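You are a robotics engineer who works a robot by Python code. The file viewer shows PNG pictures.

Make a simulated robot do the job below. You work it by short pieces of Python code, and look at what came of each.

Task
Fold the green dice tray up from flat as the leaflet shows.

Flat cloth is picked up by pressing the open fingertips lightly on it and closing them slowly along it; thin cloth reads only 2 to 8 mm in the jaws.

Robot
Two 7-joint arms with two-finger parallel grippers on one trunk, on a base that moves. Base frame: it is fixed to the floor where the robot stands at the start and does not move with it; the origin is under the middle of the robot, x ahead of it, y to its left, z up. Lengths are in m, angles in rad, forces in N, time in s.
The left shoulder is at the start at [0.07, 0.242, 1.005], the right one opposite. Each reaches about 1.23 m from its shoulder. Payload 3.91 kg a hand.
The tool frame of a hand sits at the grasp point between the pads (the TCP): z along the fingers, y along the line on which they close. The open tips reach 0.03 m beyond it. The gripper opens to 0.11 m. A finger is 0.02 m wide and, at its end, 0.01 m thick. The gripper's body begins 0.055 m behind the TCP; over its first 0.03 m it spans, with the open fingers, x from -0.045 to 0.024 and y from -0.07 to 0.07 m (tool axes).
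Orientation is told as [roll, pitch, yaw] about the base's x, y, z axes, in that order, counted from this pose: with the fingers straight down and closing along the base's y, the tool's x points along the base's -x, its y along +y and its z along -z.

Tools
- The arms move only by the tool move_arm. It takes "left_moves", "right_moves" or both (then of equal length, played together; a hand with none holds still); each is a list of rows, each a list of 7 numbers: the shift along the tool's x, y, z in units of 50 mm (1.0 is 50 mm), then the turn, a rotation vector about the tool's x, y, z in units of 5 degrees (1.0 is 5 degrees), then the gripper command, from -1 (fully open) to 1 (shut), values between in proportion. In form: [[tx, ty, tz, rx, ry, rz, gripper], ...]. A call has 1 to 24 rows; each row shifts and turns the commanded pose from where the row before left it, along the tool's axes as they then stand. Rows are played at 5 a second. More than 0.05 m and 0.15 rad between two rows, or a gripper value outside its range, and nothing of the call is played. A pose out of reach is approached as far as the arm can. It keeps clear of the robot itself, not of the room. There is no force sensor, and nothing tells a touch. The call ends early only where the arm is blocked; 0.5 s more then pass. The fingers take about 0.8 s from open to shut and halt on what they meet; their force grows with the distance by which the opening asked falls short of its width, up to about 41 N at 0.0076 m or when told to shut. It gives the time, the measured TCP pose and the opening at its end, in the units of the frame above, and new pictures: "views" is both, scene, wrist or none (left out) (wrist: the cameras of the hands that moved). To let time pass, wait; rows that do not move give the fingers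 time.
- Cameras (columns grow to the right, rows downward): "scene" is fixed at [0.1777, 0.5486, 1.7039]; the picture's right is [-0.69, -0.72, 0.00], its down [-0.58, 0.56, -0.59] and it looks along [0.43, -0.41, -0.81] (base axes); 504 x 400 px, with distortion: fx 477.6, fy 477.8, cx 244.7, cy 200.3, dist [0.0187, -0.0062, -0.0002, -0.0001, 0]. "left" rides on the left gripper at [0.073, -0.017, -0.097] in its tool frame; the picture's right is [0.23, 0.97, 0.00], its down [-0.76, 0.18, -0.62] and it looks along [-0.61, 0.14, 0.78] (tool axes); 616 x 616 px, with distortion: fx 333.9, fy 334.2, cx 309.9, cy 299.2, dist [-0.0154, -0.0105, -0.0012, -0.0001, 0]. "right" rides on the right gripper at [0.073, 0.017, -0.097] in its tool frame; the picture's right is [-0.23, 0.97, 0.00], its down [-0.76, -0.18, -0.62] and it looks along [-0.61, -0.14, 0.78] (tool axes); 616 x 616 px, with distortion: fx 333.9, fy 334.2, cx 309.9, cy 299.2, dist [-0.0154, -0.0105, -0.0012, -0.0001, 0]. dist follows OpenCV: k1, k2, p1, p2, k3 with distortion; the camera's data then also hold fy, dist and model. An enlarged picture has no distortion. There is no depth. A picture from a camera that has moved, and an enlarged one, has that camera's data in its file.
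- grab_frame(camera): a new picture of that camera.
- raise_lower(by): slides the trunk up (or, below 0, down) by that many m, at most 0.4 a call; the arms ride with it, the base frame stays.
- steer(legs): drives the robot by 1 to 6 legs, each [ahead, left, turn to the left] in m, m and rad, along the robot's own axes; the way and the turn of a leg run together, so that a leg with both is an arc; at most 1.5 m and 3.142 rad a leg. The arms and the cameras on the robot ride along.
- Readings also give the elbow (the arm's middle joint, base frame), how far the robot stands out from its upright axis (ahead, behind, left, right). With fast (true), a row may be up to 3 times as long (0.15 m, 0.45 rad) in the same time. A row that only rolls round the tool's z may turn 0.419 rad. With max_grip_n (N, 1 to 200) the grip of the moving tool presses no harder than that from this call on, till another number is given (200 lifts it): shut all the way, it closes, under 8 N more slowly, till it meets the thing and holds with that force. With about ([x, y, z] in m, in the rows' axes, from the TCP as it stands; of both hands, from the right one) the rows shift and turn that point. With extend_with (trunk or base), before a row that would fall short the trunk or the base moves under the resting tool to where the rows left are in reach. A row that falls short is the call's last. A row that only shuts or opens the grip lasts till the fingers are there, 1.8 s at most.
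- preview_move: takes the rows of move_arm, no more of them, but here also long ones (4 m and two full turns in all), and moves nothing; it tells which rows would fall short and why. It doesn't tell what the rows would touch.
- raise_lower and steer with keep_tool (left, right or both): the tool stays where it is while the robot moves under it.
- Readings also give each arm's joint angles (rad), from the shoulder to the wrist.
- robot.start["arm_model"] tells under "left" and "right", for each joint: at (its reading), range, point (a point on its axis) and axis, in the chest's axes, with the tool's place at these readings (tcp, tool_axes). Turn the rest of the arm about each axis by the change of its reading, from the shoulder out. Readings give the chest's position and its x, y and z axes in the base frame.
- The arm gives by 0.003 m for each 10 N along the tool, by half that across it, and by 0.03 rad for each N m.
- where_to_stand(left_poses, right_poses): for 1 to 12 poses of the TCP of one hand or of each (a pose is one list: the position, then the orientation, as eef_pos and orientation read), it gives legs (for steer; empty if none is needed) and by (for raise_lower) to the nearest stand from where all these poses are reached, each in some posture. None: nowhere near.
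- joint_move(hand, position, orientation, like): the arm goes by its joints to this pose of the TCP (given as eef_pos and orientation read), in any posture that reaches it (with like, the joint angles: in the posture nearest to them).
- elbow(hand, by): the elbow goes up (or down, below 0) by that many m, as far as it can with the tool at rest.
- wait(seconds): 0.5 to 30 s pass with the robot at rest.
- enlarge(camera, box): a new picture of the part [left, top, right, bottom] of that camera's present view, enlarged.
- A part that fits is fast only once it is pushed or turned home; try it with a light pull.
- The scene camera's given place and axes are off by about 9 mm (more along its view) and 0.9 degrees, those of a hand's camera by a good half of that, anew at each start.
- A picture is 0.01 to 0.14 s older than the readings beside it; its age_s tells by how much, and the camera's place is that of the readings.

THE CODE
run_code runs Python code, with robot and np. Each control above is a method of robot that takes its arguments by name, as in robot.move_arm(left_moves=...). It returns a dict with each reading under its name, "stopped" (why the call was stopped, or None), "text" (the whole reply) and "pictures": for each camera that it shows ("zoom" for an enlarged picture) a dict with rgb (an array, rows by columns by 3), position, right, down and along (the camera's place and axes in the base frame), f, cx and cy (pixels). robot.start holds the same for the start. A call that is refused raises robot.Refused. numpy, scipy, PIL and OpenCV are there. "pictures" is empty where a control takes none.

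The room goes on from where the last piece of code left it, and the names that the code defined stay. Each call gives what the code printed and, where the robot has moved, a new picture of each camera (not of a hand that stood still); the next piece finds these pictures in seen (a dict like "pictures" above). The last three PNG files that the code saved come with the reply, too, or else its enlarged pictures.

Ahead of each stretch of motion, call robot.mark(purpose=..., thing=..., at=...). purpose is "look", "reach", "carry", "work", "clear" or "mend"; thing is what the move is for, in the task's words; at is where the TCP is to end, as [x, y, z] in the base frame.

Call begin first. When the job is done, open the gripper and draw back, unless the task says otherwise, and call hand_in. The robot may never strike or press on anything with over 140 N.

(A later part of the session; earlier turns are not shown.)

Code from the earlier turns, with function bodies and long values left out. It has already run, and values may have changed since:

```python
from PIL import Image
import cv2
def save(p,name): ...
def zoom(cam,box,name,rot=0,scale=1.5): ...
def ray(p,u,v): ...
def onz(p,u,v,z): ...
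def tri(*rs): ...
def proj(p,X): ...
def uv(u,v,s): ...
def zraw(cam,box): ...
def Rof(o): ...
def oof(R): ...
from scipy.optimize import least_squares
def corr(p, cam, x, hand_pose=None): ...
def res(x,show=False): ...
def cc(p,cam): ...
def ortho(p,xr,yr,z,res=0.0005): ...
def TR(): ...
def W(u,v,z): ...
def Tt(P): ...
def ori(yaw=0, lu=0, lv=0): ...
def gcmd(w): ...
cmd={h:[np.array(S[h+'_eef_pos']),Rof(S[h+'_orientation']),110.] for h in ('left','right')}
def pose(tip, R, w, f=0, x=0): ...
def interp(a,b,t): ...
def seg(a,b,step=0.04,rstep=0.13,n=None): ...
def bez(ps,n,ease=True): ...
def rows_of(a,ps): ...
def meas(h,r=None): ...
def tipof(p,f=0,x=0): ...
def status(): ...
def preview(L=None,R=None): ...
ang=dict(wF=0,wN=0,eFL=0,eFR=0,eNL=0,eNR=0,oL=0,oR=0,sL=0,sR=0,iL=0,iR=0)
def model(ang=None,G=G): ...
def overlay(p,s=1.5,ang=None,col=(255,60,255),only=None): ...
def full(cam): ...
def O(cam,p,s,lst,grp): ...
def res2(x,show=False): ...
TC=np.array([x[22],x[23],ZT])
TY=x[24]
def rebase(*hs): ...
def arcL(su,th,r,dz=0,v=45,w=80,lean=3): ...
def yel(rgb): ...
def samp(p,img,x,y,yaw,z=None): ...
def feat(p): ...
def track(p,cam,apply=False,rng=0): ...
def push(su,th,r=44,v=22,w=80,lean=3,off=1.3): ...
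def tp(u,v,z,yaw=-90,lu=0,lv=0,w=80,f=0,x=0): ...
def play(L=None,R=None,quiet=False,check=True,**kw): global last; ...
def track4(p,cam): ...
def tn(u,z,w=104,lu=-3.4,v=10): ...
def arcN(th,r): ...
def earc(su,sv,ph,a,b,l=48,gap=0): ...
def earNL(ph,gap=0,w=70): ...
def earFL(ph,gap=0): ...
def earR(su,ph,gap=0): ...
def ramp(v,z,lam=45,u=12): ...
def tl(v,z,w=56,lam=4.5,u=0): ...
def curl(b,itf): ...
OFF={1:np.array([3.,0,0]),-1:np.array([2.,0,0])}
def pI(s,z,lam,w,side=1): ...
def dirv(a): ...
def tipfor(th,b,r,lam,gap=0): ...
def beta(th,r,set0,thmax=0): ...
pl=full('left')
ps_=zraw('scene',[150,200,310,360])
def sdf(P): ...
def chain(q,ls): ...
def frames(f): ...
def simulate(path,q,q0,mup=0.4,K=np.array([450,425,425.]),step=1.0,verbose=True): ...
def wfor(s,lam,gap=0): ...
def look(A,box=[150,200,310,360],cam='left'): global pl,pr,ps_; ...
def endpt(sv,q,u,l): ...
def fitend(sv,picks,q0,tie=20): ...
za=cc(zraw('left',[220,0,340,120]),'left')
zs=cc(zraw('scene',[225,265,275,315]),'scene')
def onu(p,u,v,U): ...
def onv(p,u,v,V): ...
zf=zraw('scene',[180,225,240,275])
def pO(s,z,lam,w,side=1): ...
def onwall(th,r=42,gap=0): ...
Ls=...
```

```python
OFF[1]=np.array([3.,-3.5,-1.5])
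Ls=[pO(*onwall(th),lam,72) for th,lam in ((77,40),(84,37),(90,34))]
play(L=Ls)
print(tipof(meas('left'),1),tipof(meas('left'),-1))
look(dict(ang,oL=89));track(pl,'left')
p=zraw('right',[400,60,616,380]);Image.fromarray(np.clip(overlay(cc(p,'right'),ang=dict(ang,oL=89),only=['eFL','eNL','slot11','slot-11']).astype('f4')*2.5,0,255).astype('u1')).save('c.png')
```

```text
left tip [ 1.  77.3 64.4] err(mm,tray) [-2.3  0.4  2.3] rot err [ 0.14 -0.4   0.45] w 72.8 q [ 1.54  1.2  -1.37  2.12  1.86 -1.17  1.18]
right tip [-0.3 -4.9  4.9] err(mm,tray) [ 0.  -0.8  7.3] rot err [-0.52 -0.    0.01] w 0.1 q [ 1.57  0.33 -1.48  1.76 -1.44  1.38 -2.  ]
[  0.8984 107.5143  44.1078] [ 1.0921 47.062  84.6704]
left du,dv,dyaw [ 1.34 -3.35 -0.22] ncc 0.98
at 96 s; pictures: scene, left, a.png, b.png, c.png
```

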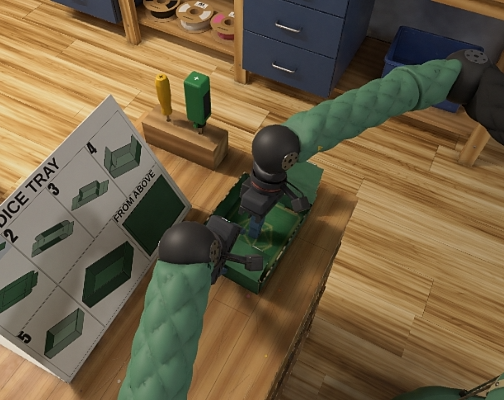

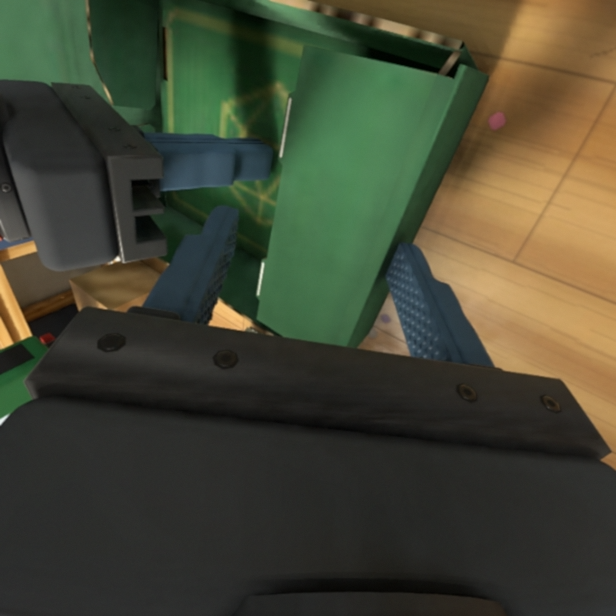

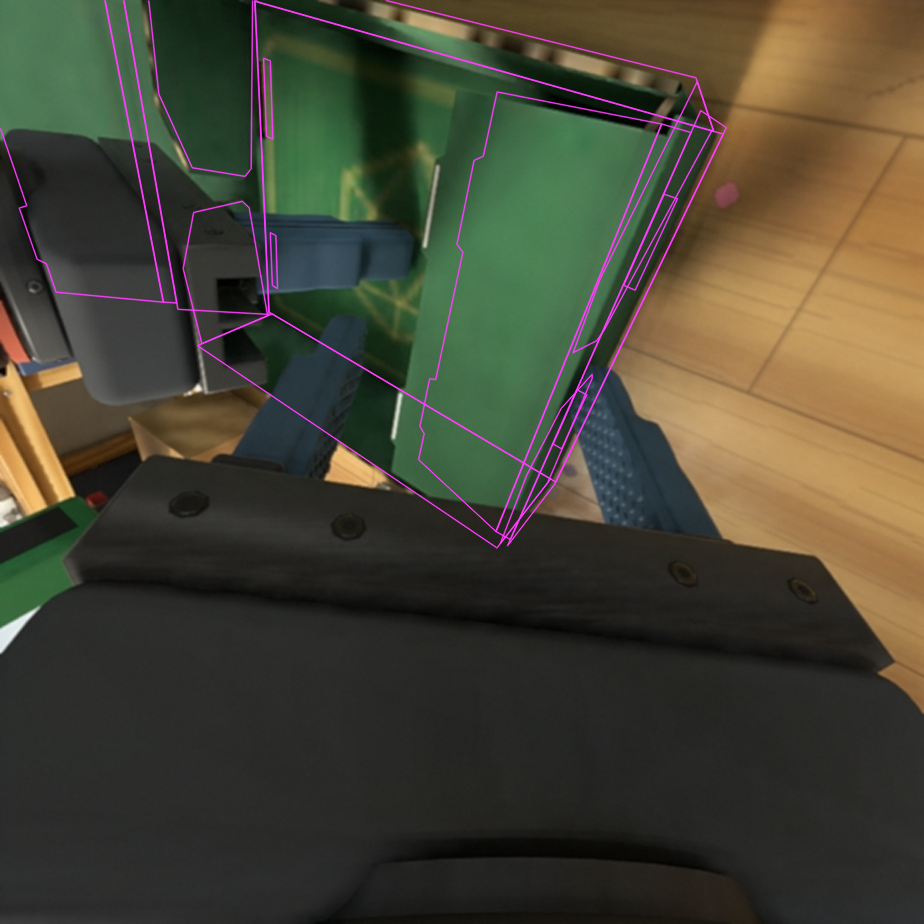

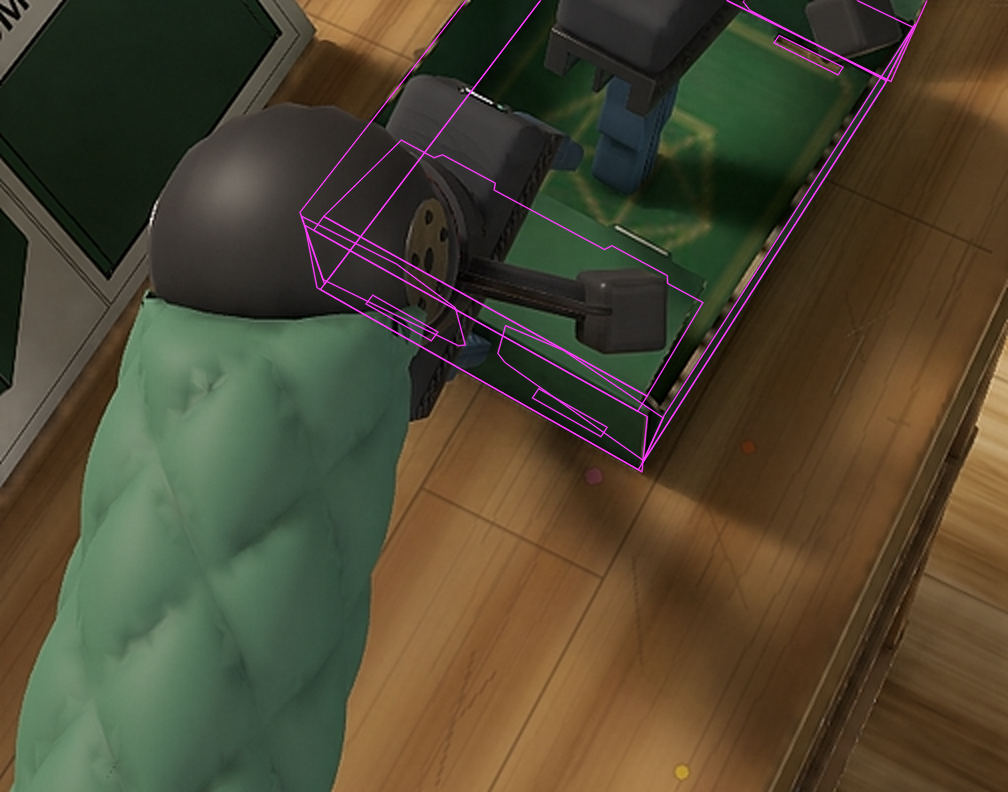

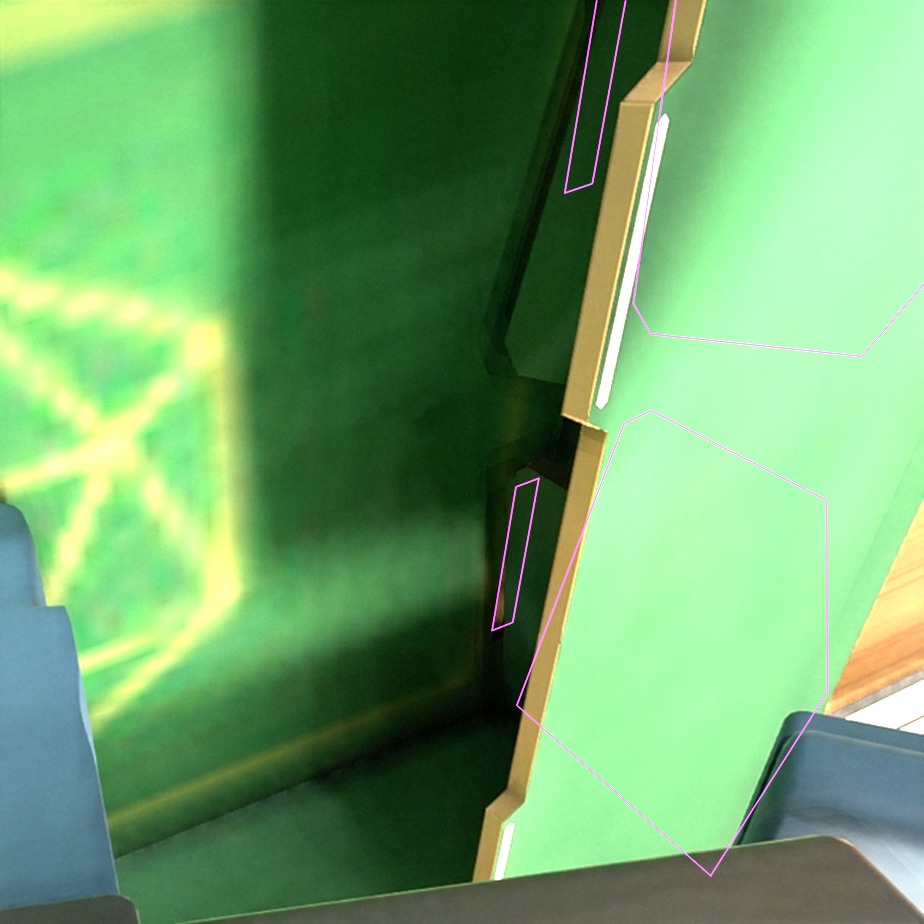

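```python
def fitear(n,m,p,cam,sc,picks):
    q=cc(p,cam)
    def f(x):
        A=dict(ang);A['w'+n]=x[0];A['e'+n+m]=x[1];poly=model(A)['e'+n+m];r=[(x[0]-87)/3]
        for i,px in picks: r+=list((proj(q,W(*poly[i]))-uv(*px,sc))/2)
        return r
    s=least_squares(f,[87,100]);print(n+m,s.x.round(1),np.round(f(s.x),1));return s.x
fitear('N','L',p,'right',1.5,[(1,(505,345)),(2,(520,374))]);fitear('F','L',p,'right',1.5,[(1,(508,480)),(2,(527,464))])
p2_=zraw('right',[490,90,600,280]);Image.fromarray(np.clip(cv2.resize(p2_['rgb'],None,fx=1.5,fy=1.5).astype('f4')*5,0,255).astype('u1')).save('c.png')
zoom('left',[380,0,500,120],'a.png',0,1.3);
```

```text
NL [ 84.3 109.4] [-0.9  1.6 -9.9 -0.4 -8.7]
FL [ 82.8 107. ] [-1.4  0.4 -1.5 -0.5  1.1]
at 96 s; pictures: c.png, a.png
```

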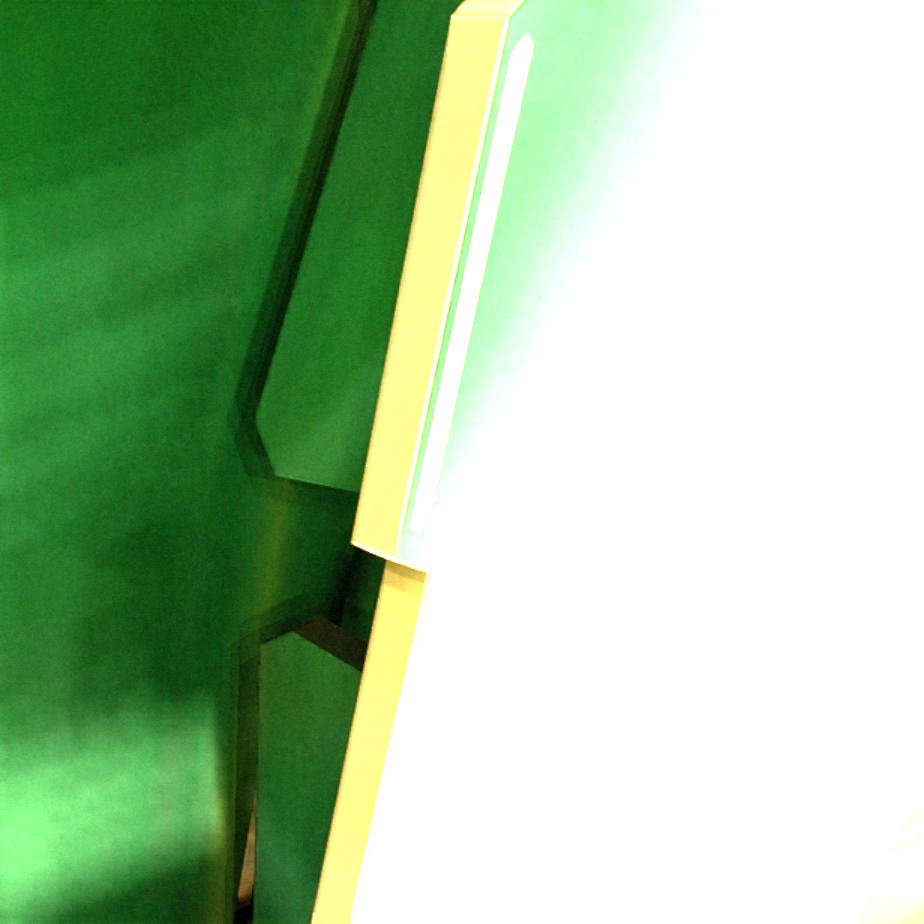

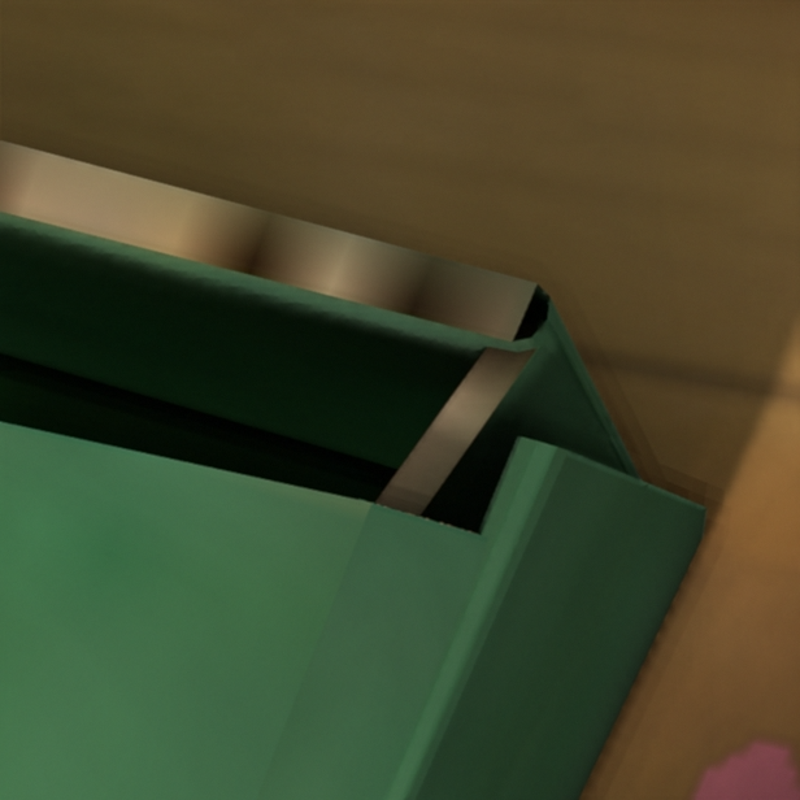

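```python
Xs,e=tri(ray(cc(ps_,'scene'),*uv(704,286,2)),ray(cc(pl,'left'),*uv(456,93,1.5)));print(Tt(Xs),e)
def fitend2(sv,picks,q0,diff=70):
    def f(x):
        q=x[:3];r=[(q[1]-q[2]-diff)/10,(q[0]-89)/2]
        for p,cam,sc,(u,l),px in picks:
            X=endpt(sv,q,u,l)
            if cam!='scene': X=X+TR()@[1.0,-3.3*sv,0]/1000*(cam=='left')
            r+=list((proj(cc(p,cam),X)-uv(*px,sc))*sc/3)
        return r
    s=least_squares(f,q0);print(s.x.round(1),'psi %.1f'%s.x.sum(),(np.array(f(s.x))*3).round(0),'edge',chain(np.radians(s.x),np.array([109.7])).round(1));return s.x
fitend2(1,[(ps_,'scene',2,(-71,109.7),(704,286)),(pl,'left',1.5,(-71,109.7),(456,93)),(pl,'left',1.5,(71,109.7),(391,470)),(p,'right',1.5,(-25.5,109.7),(592,430)),(p,'right',1.5,(25.5,109.7),(516,790))],[89,80,8])
print(tipof(cmd['left'],1))
```

```text
[-70.0439  53.0625  63.74  ] [0.0022641209042824507, 0.0022641209042824953]
[93.5 76.3  5.6] psi 175.4 [  0.   7.   6.  -8.  -7. -10.  -3.  -6.   3. -19.  -2.   3.] edge [[48.4 58.9]]
[  3.  106.7  42. ]
at 96 s; pictures: none, as the robot has not moved
```

```python
def shut(p): return [p[0],p[1],0.]
Ls=[pO(110.2,43.5,26,72),pO(110.2,43,18,72),pO(110.2,42.5,10,67),pO(110.2,42.5,8,67)]
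robot.mark(purpose='mend',thing='left flap: lift it a little to free the dragged ears',at=list(map(float,Ls[-1][0])))
play(L=Ls)
print(tipof(meas('left'),1),tipof(meas('left'),-1))
zoom('left',[170,130,450,410],'a.png',0,1.3);zoom('right',[400,130,616,380],'c.png',0,1.3);track(full('left'),'left')
```

```text
left tip [ 1.2 74.6 47.8] err(mm,tray) [-2.1  1.   2.1] rot err [ 0.21 -0.46  0.34] w 67.7 q [ 1.65  1.03 -1.46  2.08  1.7  -1.57  1.35]
right tip [-0.3 -4.9  4.9] err(mm,tray) [ 0.  -0.8  7.3] rot err [-0.52 -0.    0.01] w 0.1 q [ 1.57  0.33 -1.48  1.76 -1.44  1.38 -2.  ]
[  1.0308 108.1307  43.1887] [ 1.3532 41.0565 52.3672]
left du,dv,dyaw [ 1.97 -1.82 -0.29] ncc 0.98
at 97 s; pictures: scene, left, a.png, c.png
```

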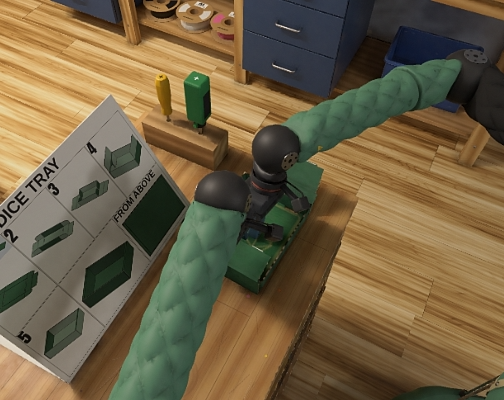

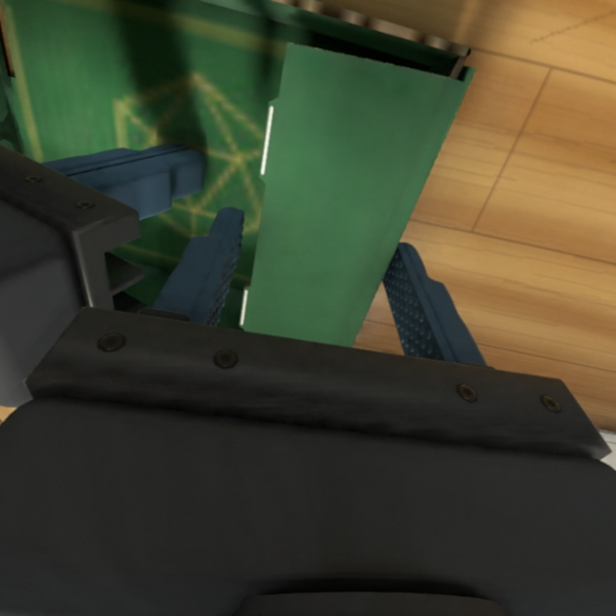

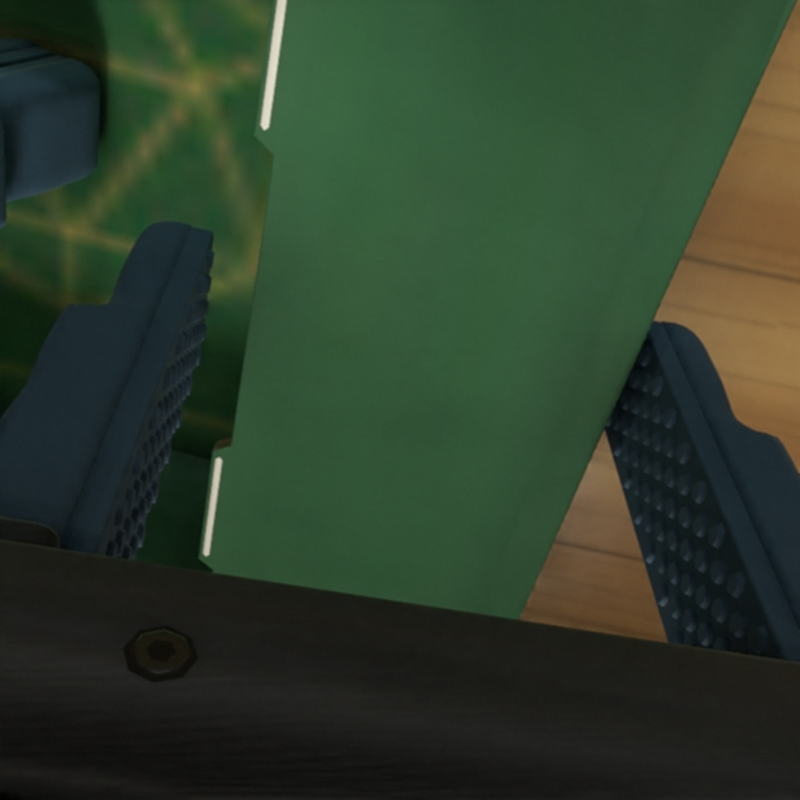

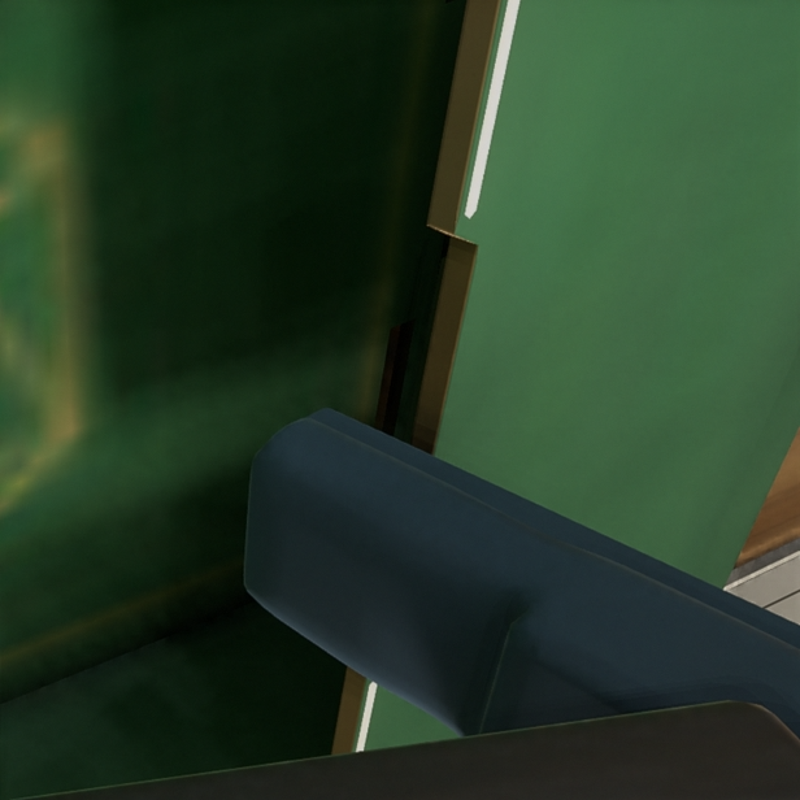

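```python
p2_=zraw('right',[490,90,600,280]);Image.fromarray(np.clip(cv2.resize(p2_['rgb'],None,fx=1.5,fy=1.5).astype('f4')*5,0,255).astype('u1')).save('c.png')
p=zraw('right',[400,0,616,380]);Image.fromarray(np.clip(overlay(cc(p,'right'),ang=dict(ang,oL=89),only=['eFL','eNL','slot11','slot-11']).astype('f4')*3,0,255).astype('u1')).save('b.png')
zoom('left',[380,0,500,120],'a.png',0,1.3);
```

```text
at 97 s; pictures: c.png, b.png, a.png
```

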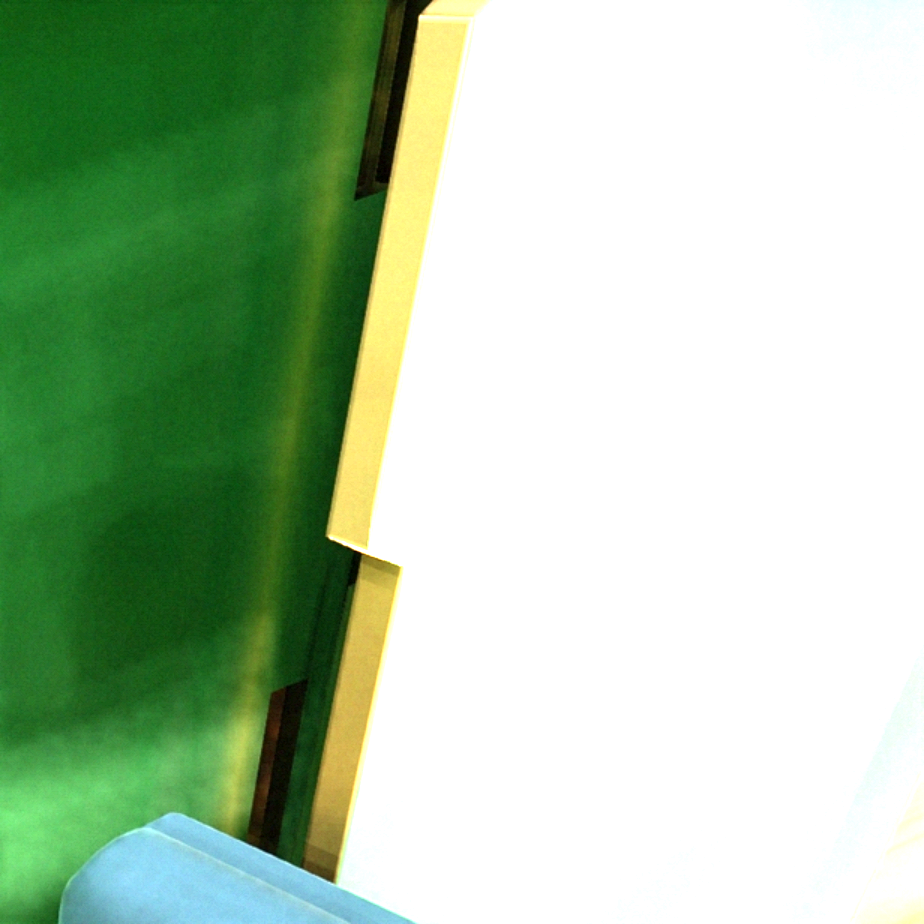

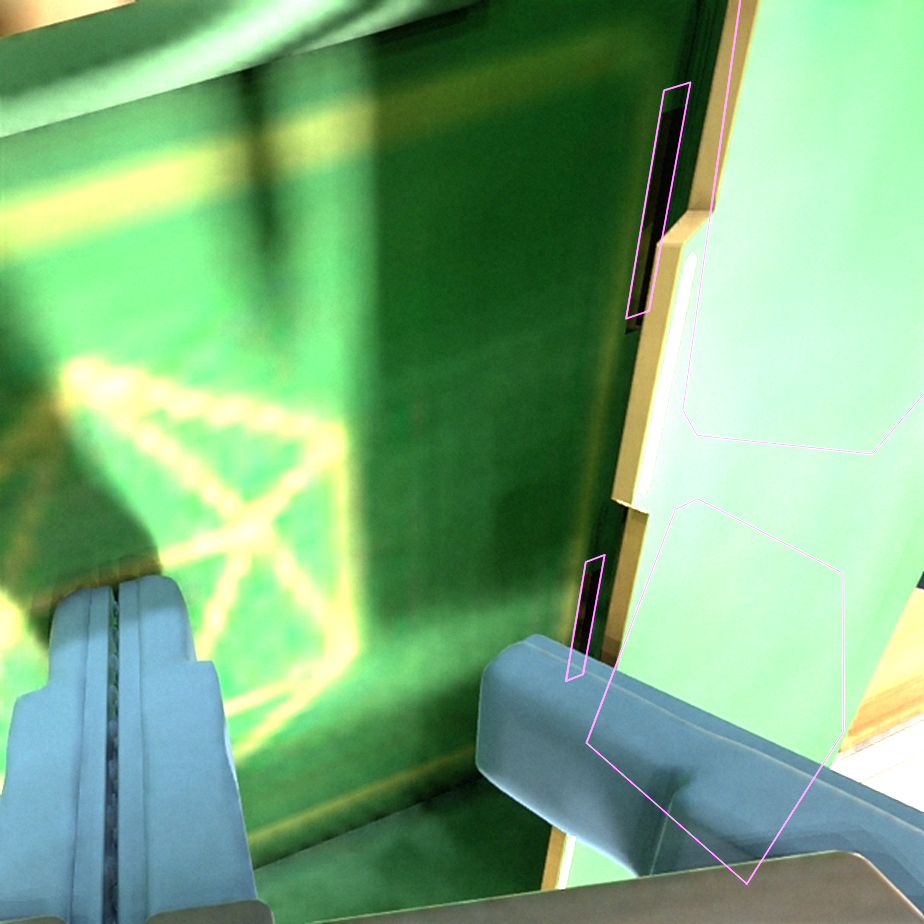

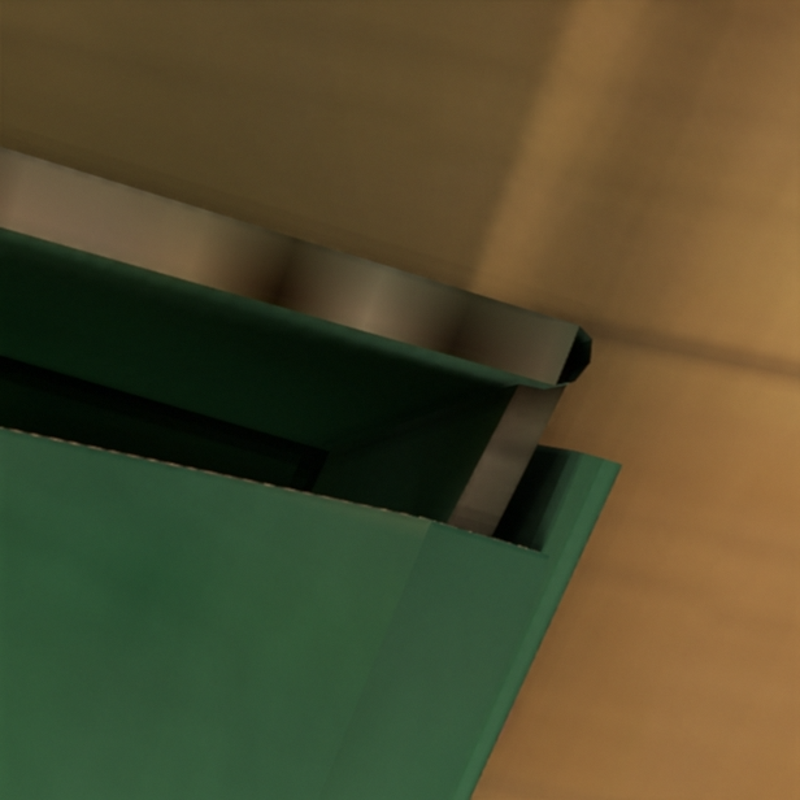

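```python
OFF[1]=np.array([3.,-3.3,-1.8])
def rollpose(sI,zI,lam,side=1,sO=110.2):
    w=(sO-sI)/np.cos(np.radians(lam));return pI(sI,zI,lam,w,side)
Ls=[pO(110.2,42.8,15,67),pO(110.2,43,21,63),pO(110.2,43,22,54)]+[rollpose(*a) for a in ((59.7,56,15),(60,47,7),(61,40,2))]
for p_ in Ls[3:]: p_[2]=p_[2]
Ls=Ls[:3]+[pO(110.2,43,15,54),pO(110.2,41.5,8,50.5),pO(110.2,38.5,2,50.5)]+[rollpose(*a) for a in ((64.2,33,0),(68.5,26.5,-1),(74,21,-1),(79.5,17,-1))]
for p_ in Ls: print(tipof(p_,-1).round(1),round(p_[2],1))
robot.mark(purpose='work',thing='roll the left inner flap over and down into the tray',at=list(map(float,rollpose(100,11,-1)[0])))
play(L=Ls)
print(tipof(meas('left'),1),tipof(meas('left'),-1))
look(dict(ang,oL=89,sL=95,iL=52));track(pl,'left')
```

```text
[ 3.  42.2 58.3] 67
[ 3.  48.1 63.8] 63
[ 3.  56.8 61.4] 54
[ 3.  54.7 55.2] 54
[ 3.  56.9 46.7] 50.5
[ 3.  56.4 38.5] 50.5
[ 3.  60.9 31.2] 46.0
[ 3.  65.2 24.7] 41.7
[ 3.  70.7 19.2] 36.2
[ 3.  76.2 15.2] 30.7
left tip [ 0.6 93.  19.6] err(mm,tray) [-2.5  1.6  4.1] rot err [-0.2  -0.17  0.05] w 29.2 q [ 1.61  1.   -1.49  2.08  1.63 -1.67  1.36]
right tip [-0.7 -4.8  3.6] err(mm,tray) [-0.5 -0.7  6. ] rot err [-0.58 -0.17  0.01] w 0.1 q [ 1.55  0.33 -1.48  1.76 -1.46  1.38 -2.  ]
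[  0.5768 107.619   19.8075] [ 0.6044 78.4218 19.3987]
left du,dv,dyaw [ 1.88 -2.32 -0.27] ncc 0.92
at 99 s; pictures: scene, left, a.png, b.png, c.png
```

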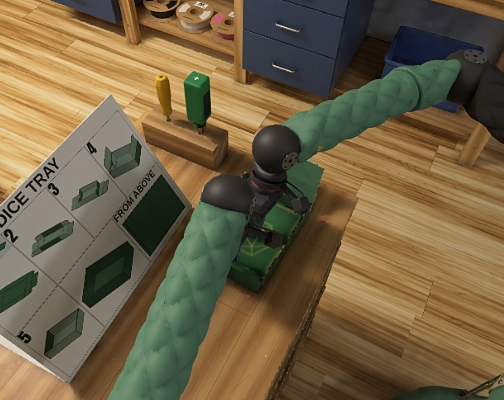

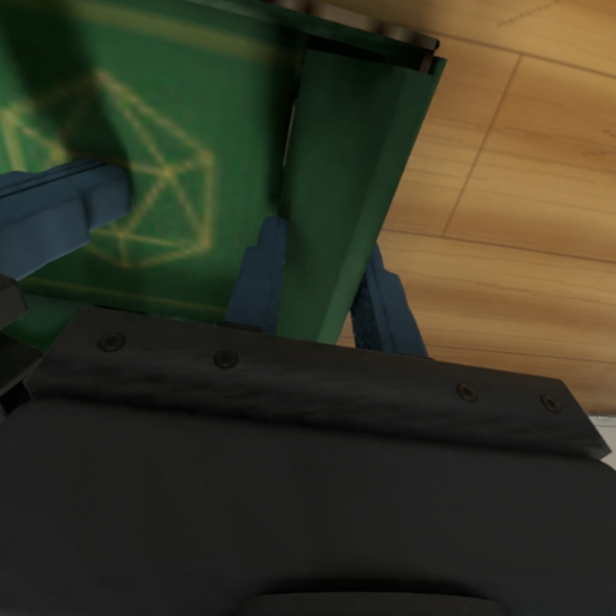

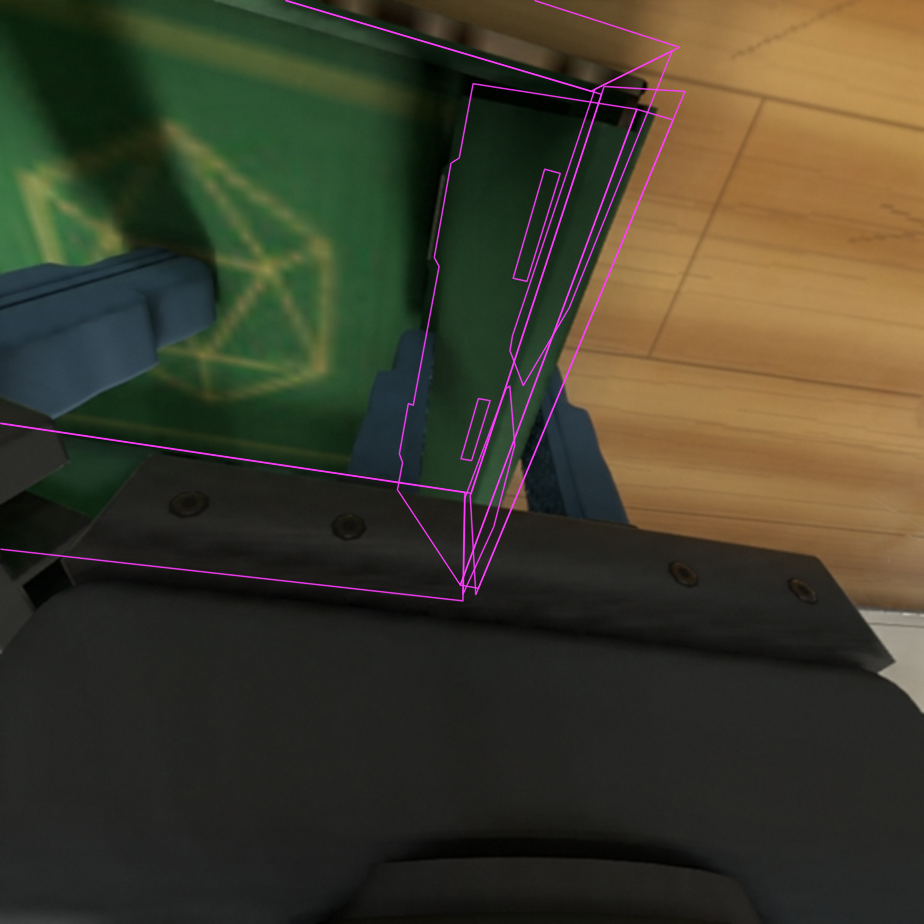

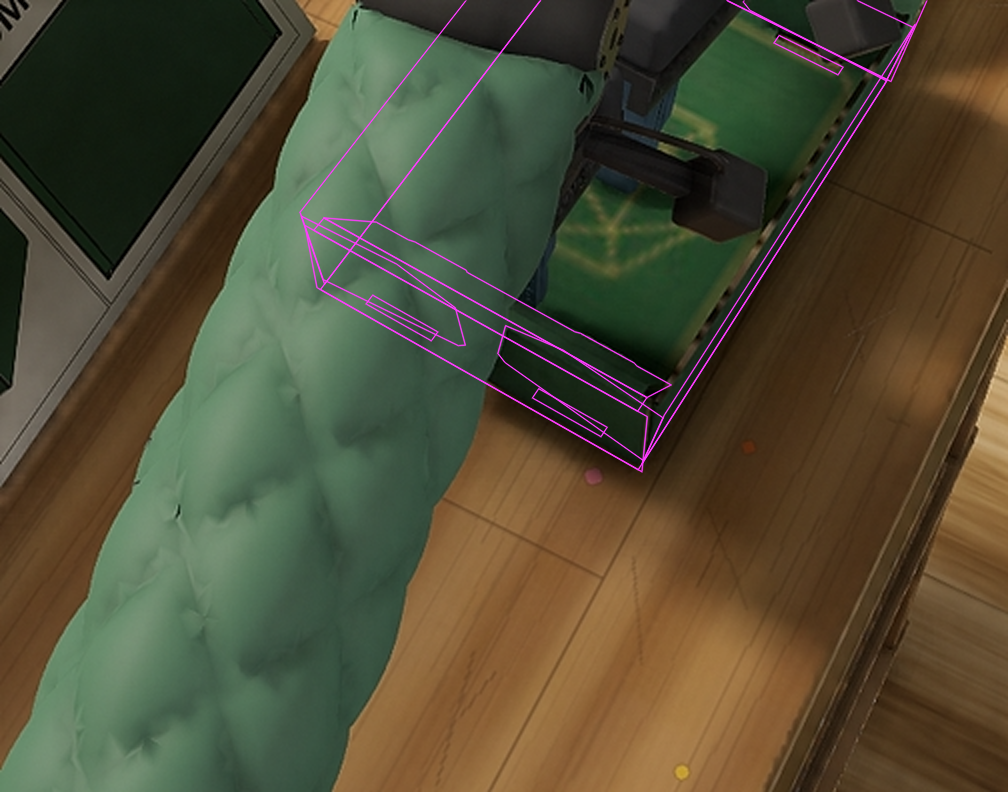

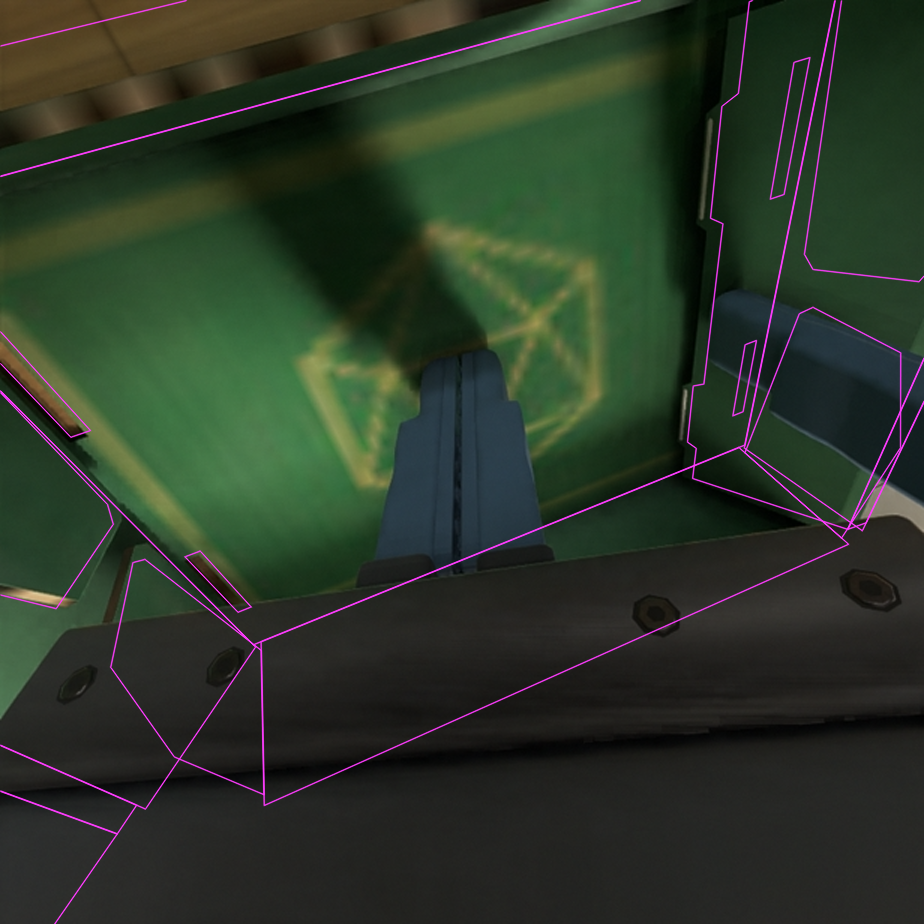

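```python
Ls=[rollpose(*a) for a in ((85.5,16,-1),(90.5,17,-1),(95,18.5,-1))]
play(L=Ls)
print(tipof(meas('left'),1),tipof(meas('left'),-1),cmd['left'][2])
def rz(name='c.png',box=[430,20,616,380],g=2.5,A=None,only=None,cam='right'):
    p=zraw(cam,box);im=overlay(cc(p,cam),ang=A,only=only or ['none'])
    Image.fromarray(np.clip(im.astype('f4')*g,0,255).astype('u1')).save(name);return p
p=rz();pl=rz('a.png',[230,10,480,260],1.8,cam='left')
```

```text
left tip [ 0.8 96.5 20. ] err(mm,tray) [-2.4 -1.9  3.2] rot err [-1.57 -0.52  0.33] w 19.8 q [ 1.6   1.02 -1.48  2.09  1.63 -1.65  1.35]
right tip [-0.9 -4.4  3.6] err(mm,tray) [-0.7 -0.4  6. ] rot err [-0.35 -0.29  0.18] w 0.1 q [ 1.55  0.33 -1.48  1.76 -1.46  1.38 -2.  ]
[  0.7703 106.4459  19.9037] [ 0.8854 86.6472 20.1017] 15.202315386267399
at 100 s; pictures: scene, left, c.png, a.png
```

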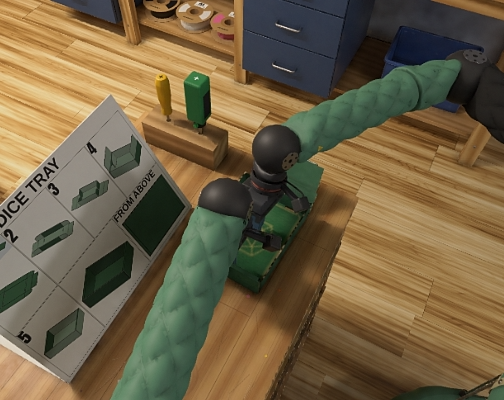

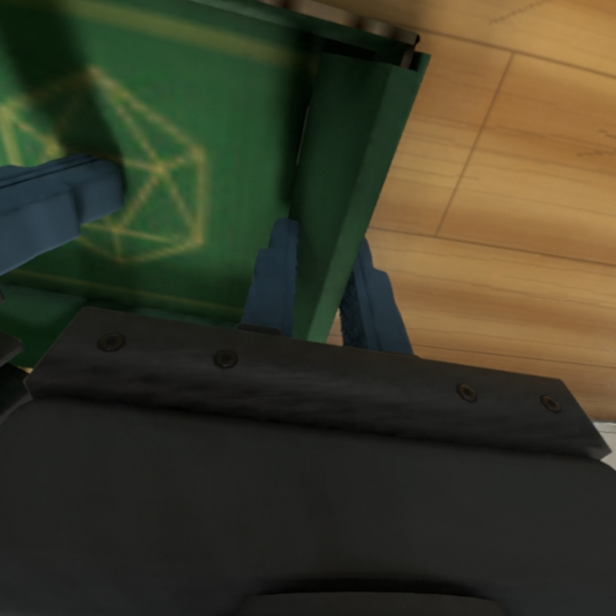

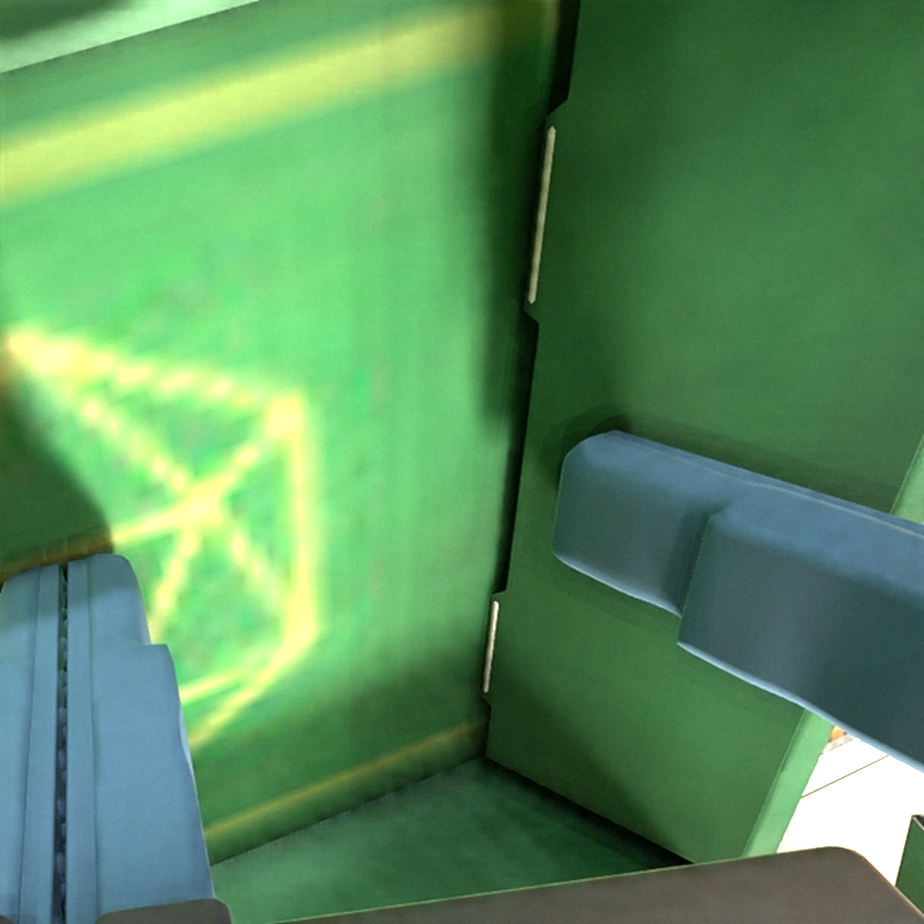

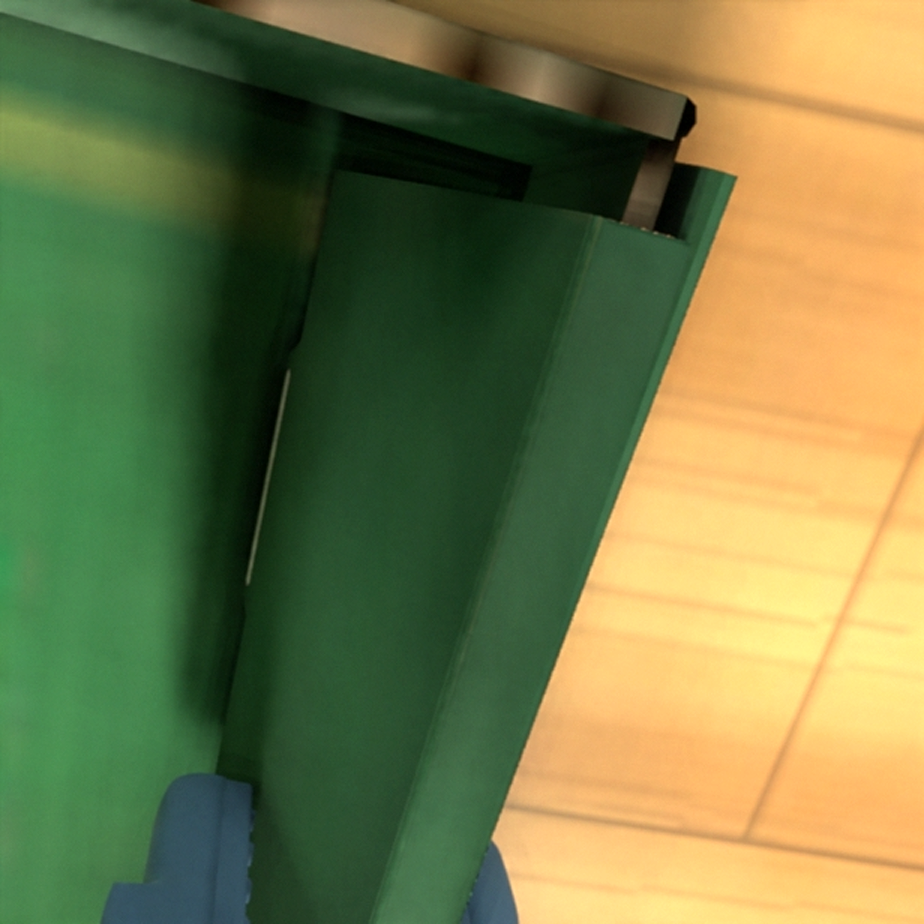

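```python
def rp2(sI,zI,lam,wcmd,side=1):
    p=rollpose(sI,zI,lam,side);return [p[0],p[1],wcmd]
Ls=[rp2(93,19.5,2,11),rp2(94.5,21,5,7),rp2(96,21.5,5,3),rp2(96,21.5,5,3)]
play(L=Ls)
print(tipof(meas('left'),1),tipof(meas('left'),-1),cmd['left'][2])
p=rz();pl=rz('a.png',[230,10,480,260],1.8,cam='left');track(full('right'),'right')
```

```text
left tip [  0.7 100.7  22. ] err(mm,tray) [-2.5  1.1  2.9] rot err [-0.33 -0.52  0.22] w 13.1 q [ 1.58  1.06 -1.45  2.1   1.64 -1.58  1.32]
right tip [-0.8 -3.8  3.6] err(mm,tray) [-0.6  0.2  6. ] rot err [-0.35 -0.29  0.18] w 0.1 q [ 1.54  0.33 -1.48  1.76 -1.46  1.38 -2.  ]
[  0.7258 107.2572  21.4226] [ 0.7657 94.2139 22.6391] 3
right du,dv,dyaw [ 0.41 -1.59  0.45] ncc 0.85
at 101 s; pictures: scene, left, c.png, a.png
```

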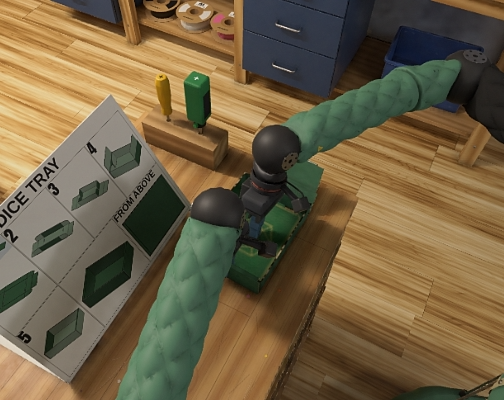

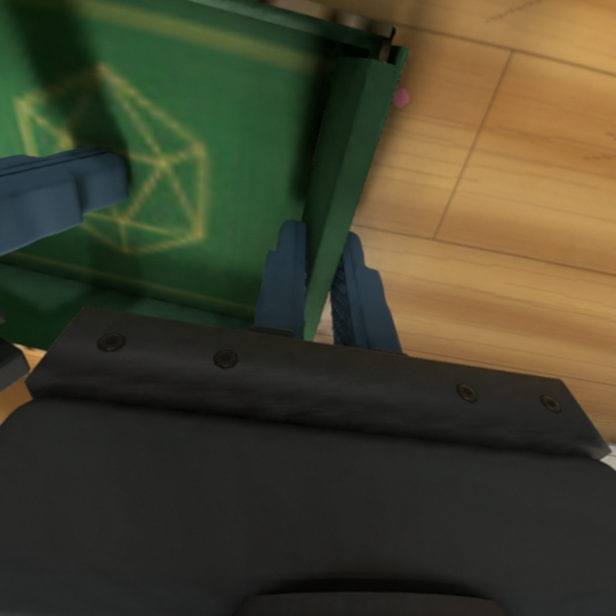

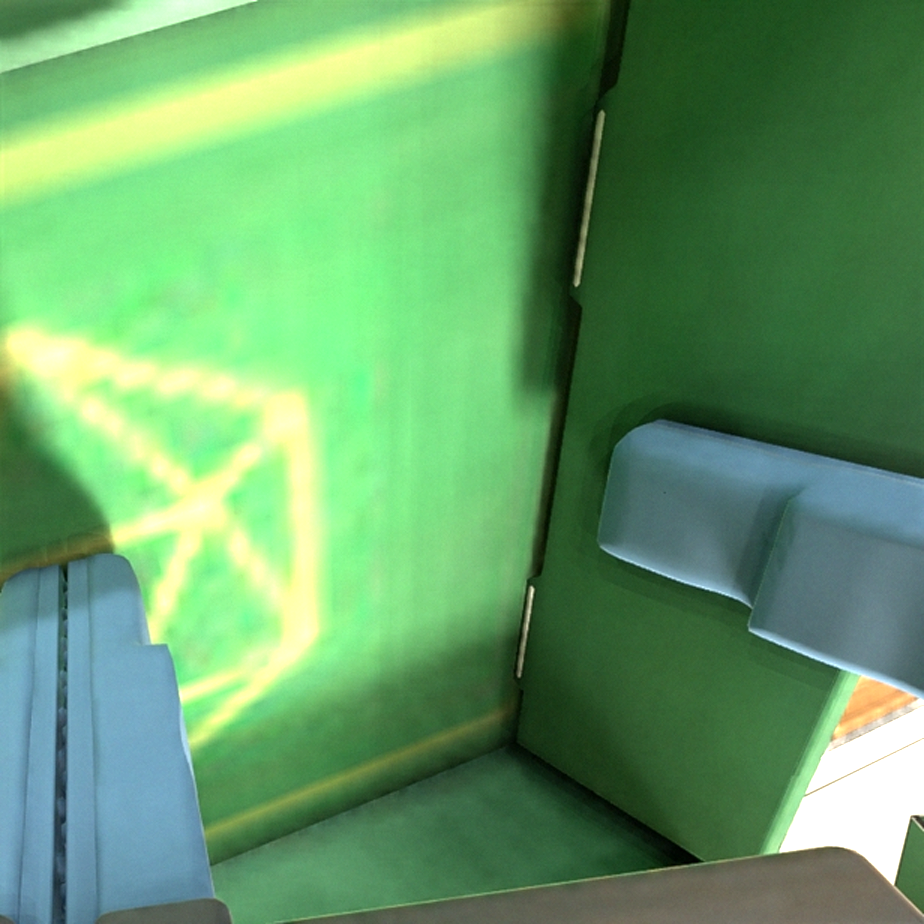

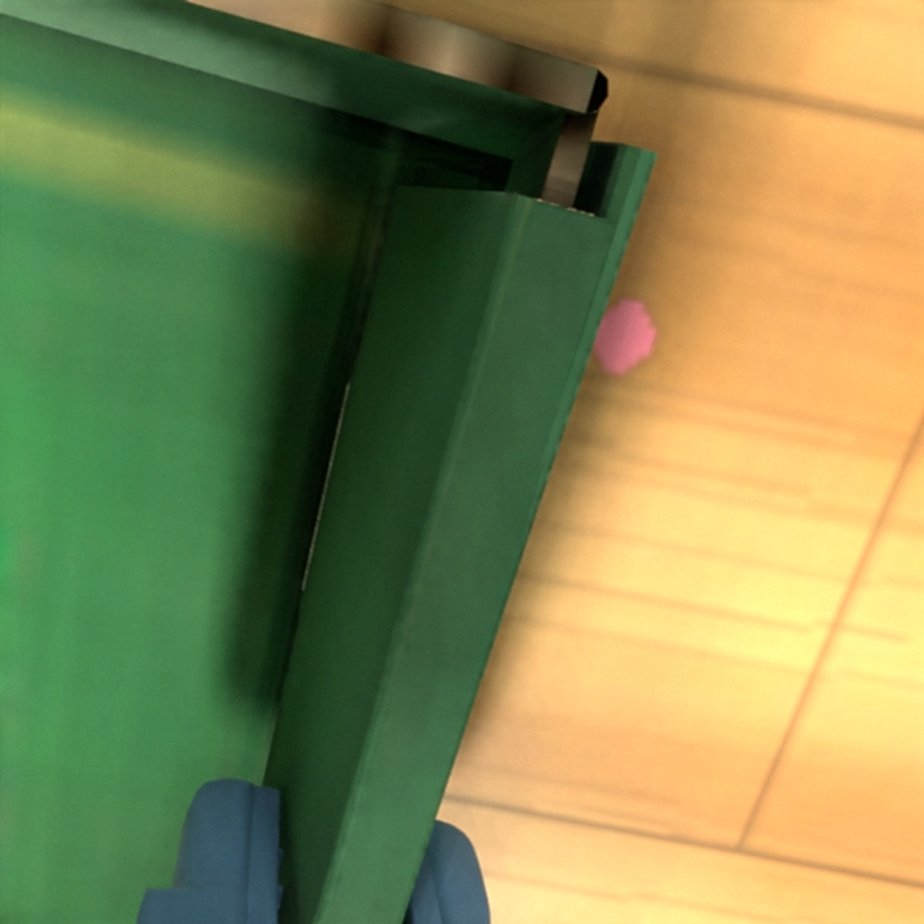

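```python
import inspect
status()
print(ang, OFF, TC, TY)
```

```text
left tip [  0.7 100.7  22. ] err(mm,tray) [-2.5  1.1  2.9] rot err [-0.33 -0.52  0.22] w 13.1 q [ 1.58  1.06 -1.45  2.1   1.64 -1.58  1.32]
right tip [-0.8 -3.8  3.6] err(mm,tray) [-0.6  0.2  6. ] rot err [-0.35 -0.29  0.18] w 0.1 q [ 1.54  0.33 -1.48  1.76 -1.46  1.38 -2.  ]
{'wF': 82, 'wN': 82, 'eFL': 90, 'eFR': 91, 'eNL': 93, 'eNR': 94, 'oL': 34, 'oR': 52, 'sL': 85, 'sR': 2, 'iL': 15, 'iR': 2} {1: array([ 3. , -3.3, -1.8]), -1: array([2., 0., 0.])} [0.5301 0.1737 0.84  ] 0.27509862222995074
at 101 s; pictures: none, as the robot has not moved
```

```python
full('left');
pl=full('left');pr=full('right');Image.fromarray(pl['rgb']).resize((924,924)).save('a.png');Image.fromarray(np.clip(pr['rgb']*1.6,0,255).astype('u1')).resize((924,924)).save('b.png');rz('c.png')
print(cmd)
```

```text
{'left': [array([0.5051, 0.2731, 0.889 ]), array([[-0.9624, -0.2706,  0.0237],
       [-0.2716,  0.9587, -0.0839],
       [ 0.    , -0.0872, -0.9962]]), 3], 'right': [array([0.5334, 0.1611, 0.8662]), array([[-0.9622, -0.259 , -0.0841],
       [-0.2723,  0.9151,  0.2973],
       [ 0.    ,  0.309 , -0.9511]]), 0]}
at 101 s; pictures: a.png, b.png, c.png
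```

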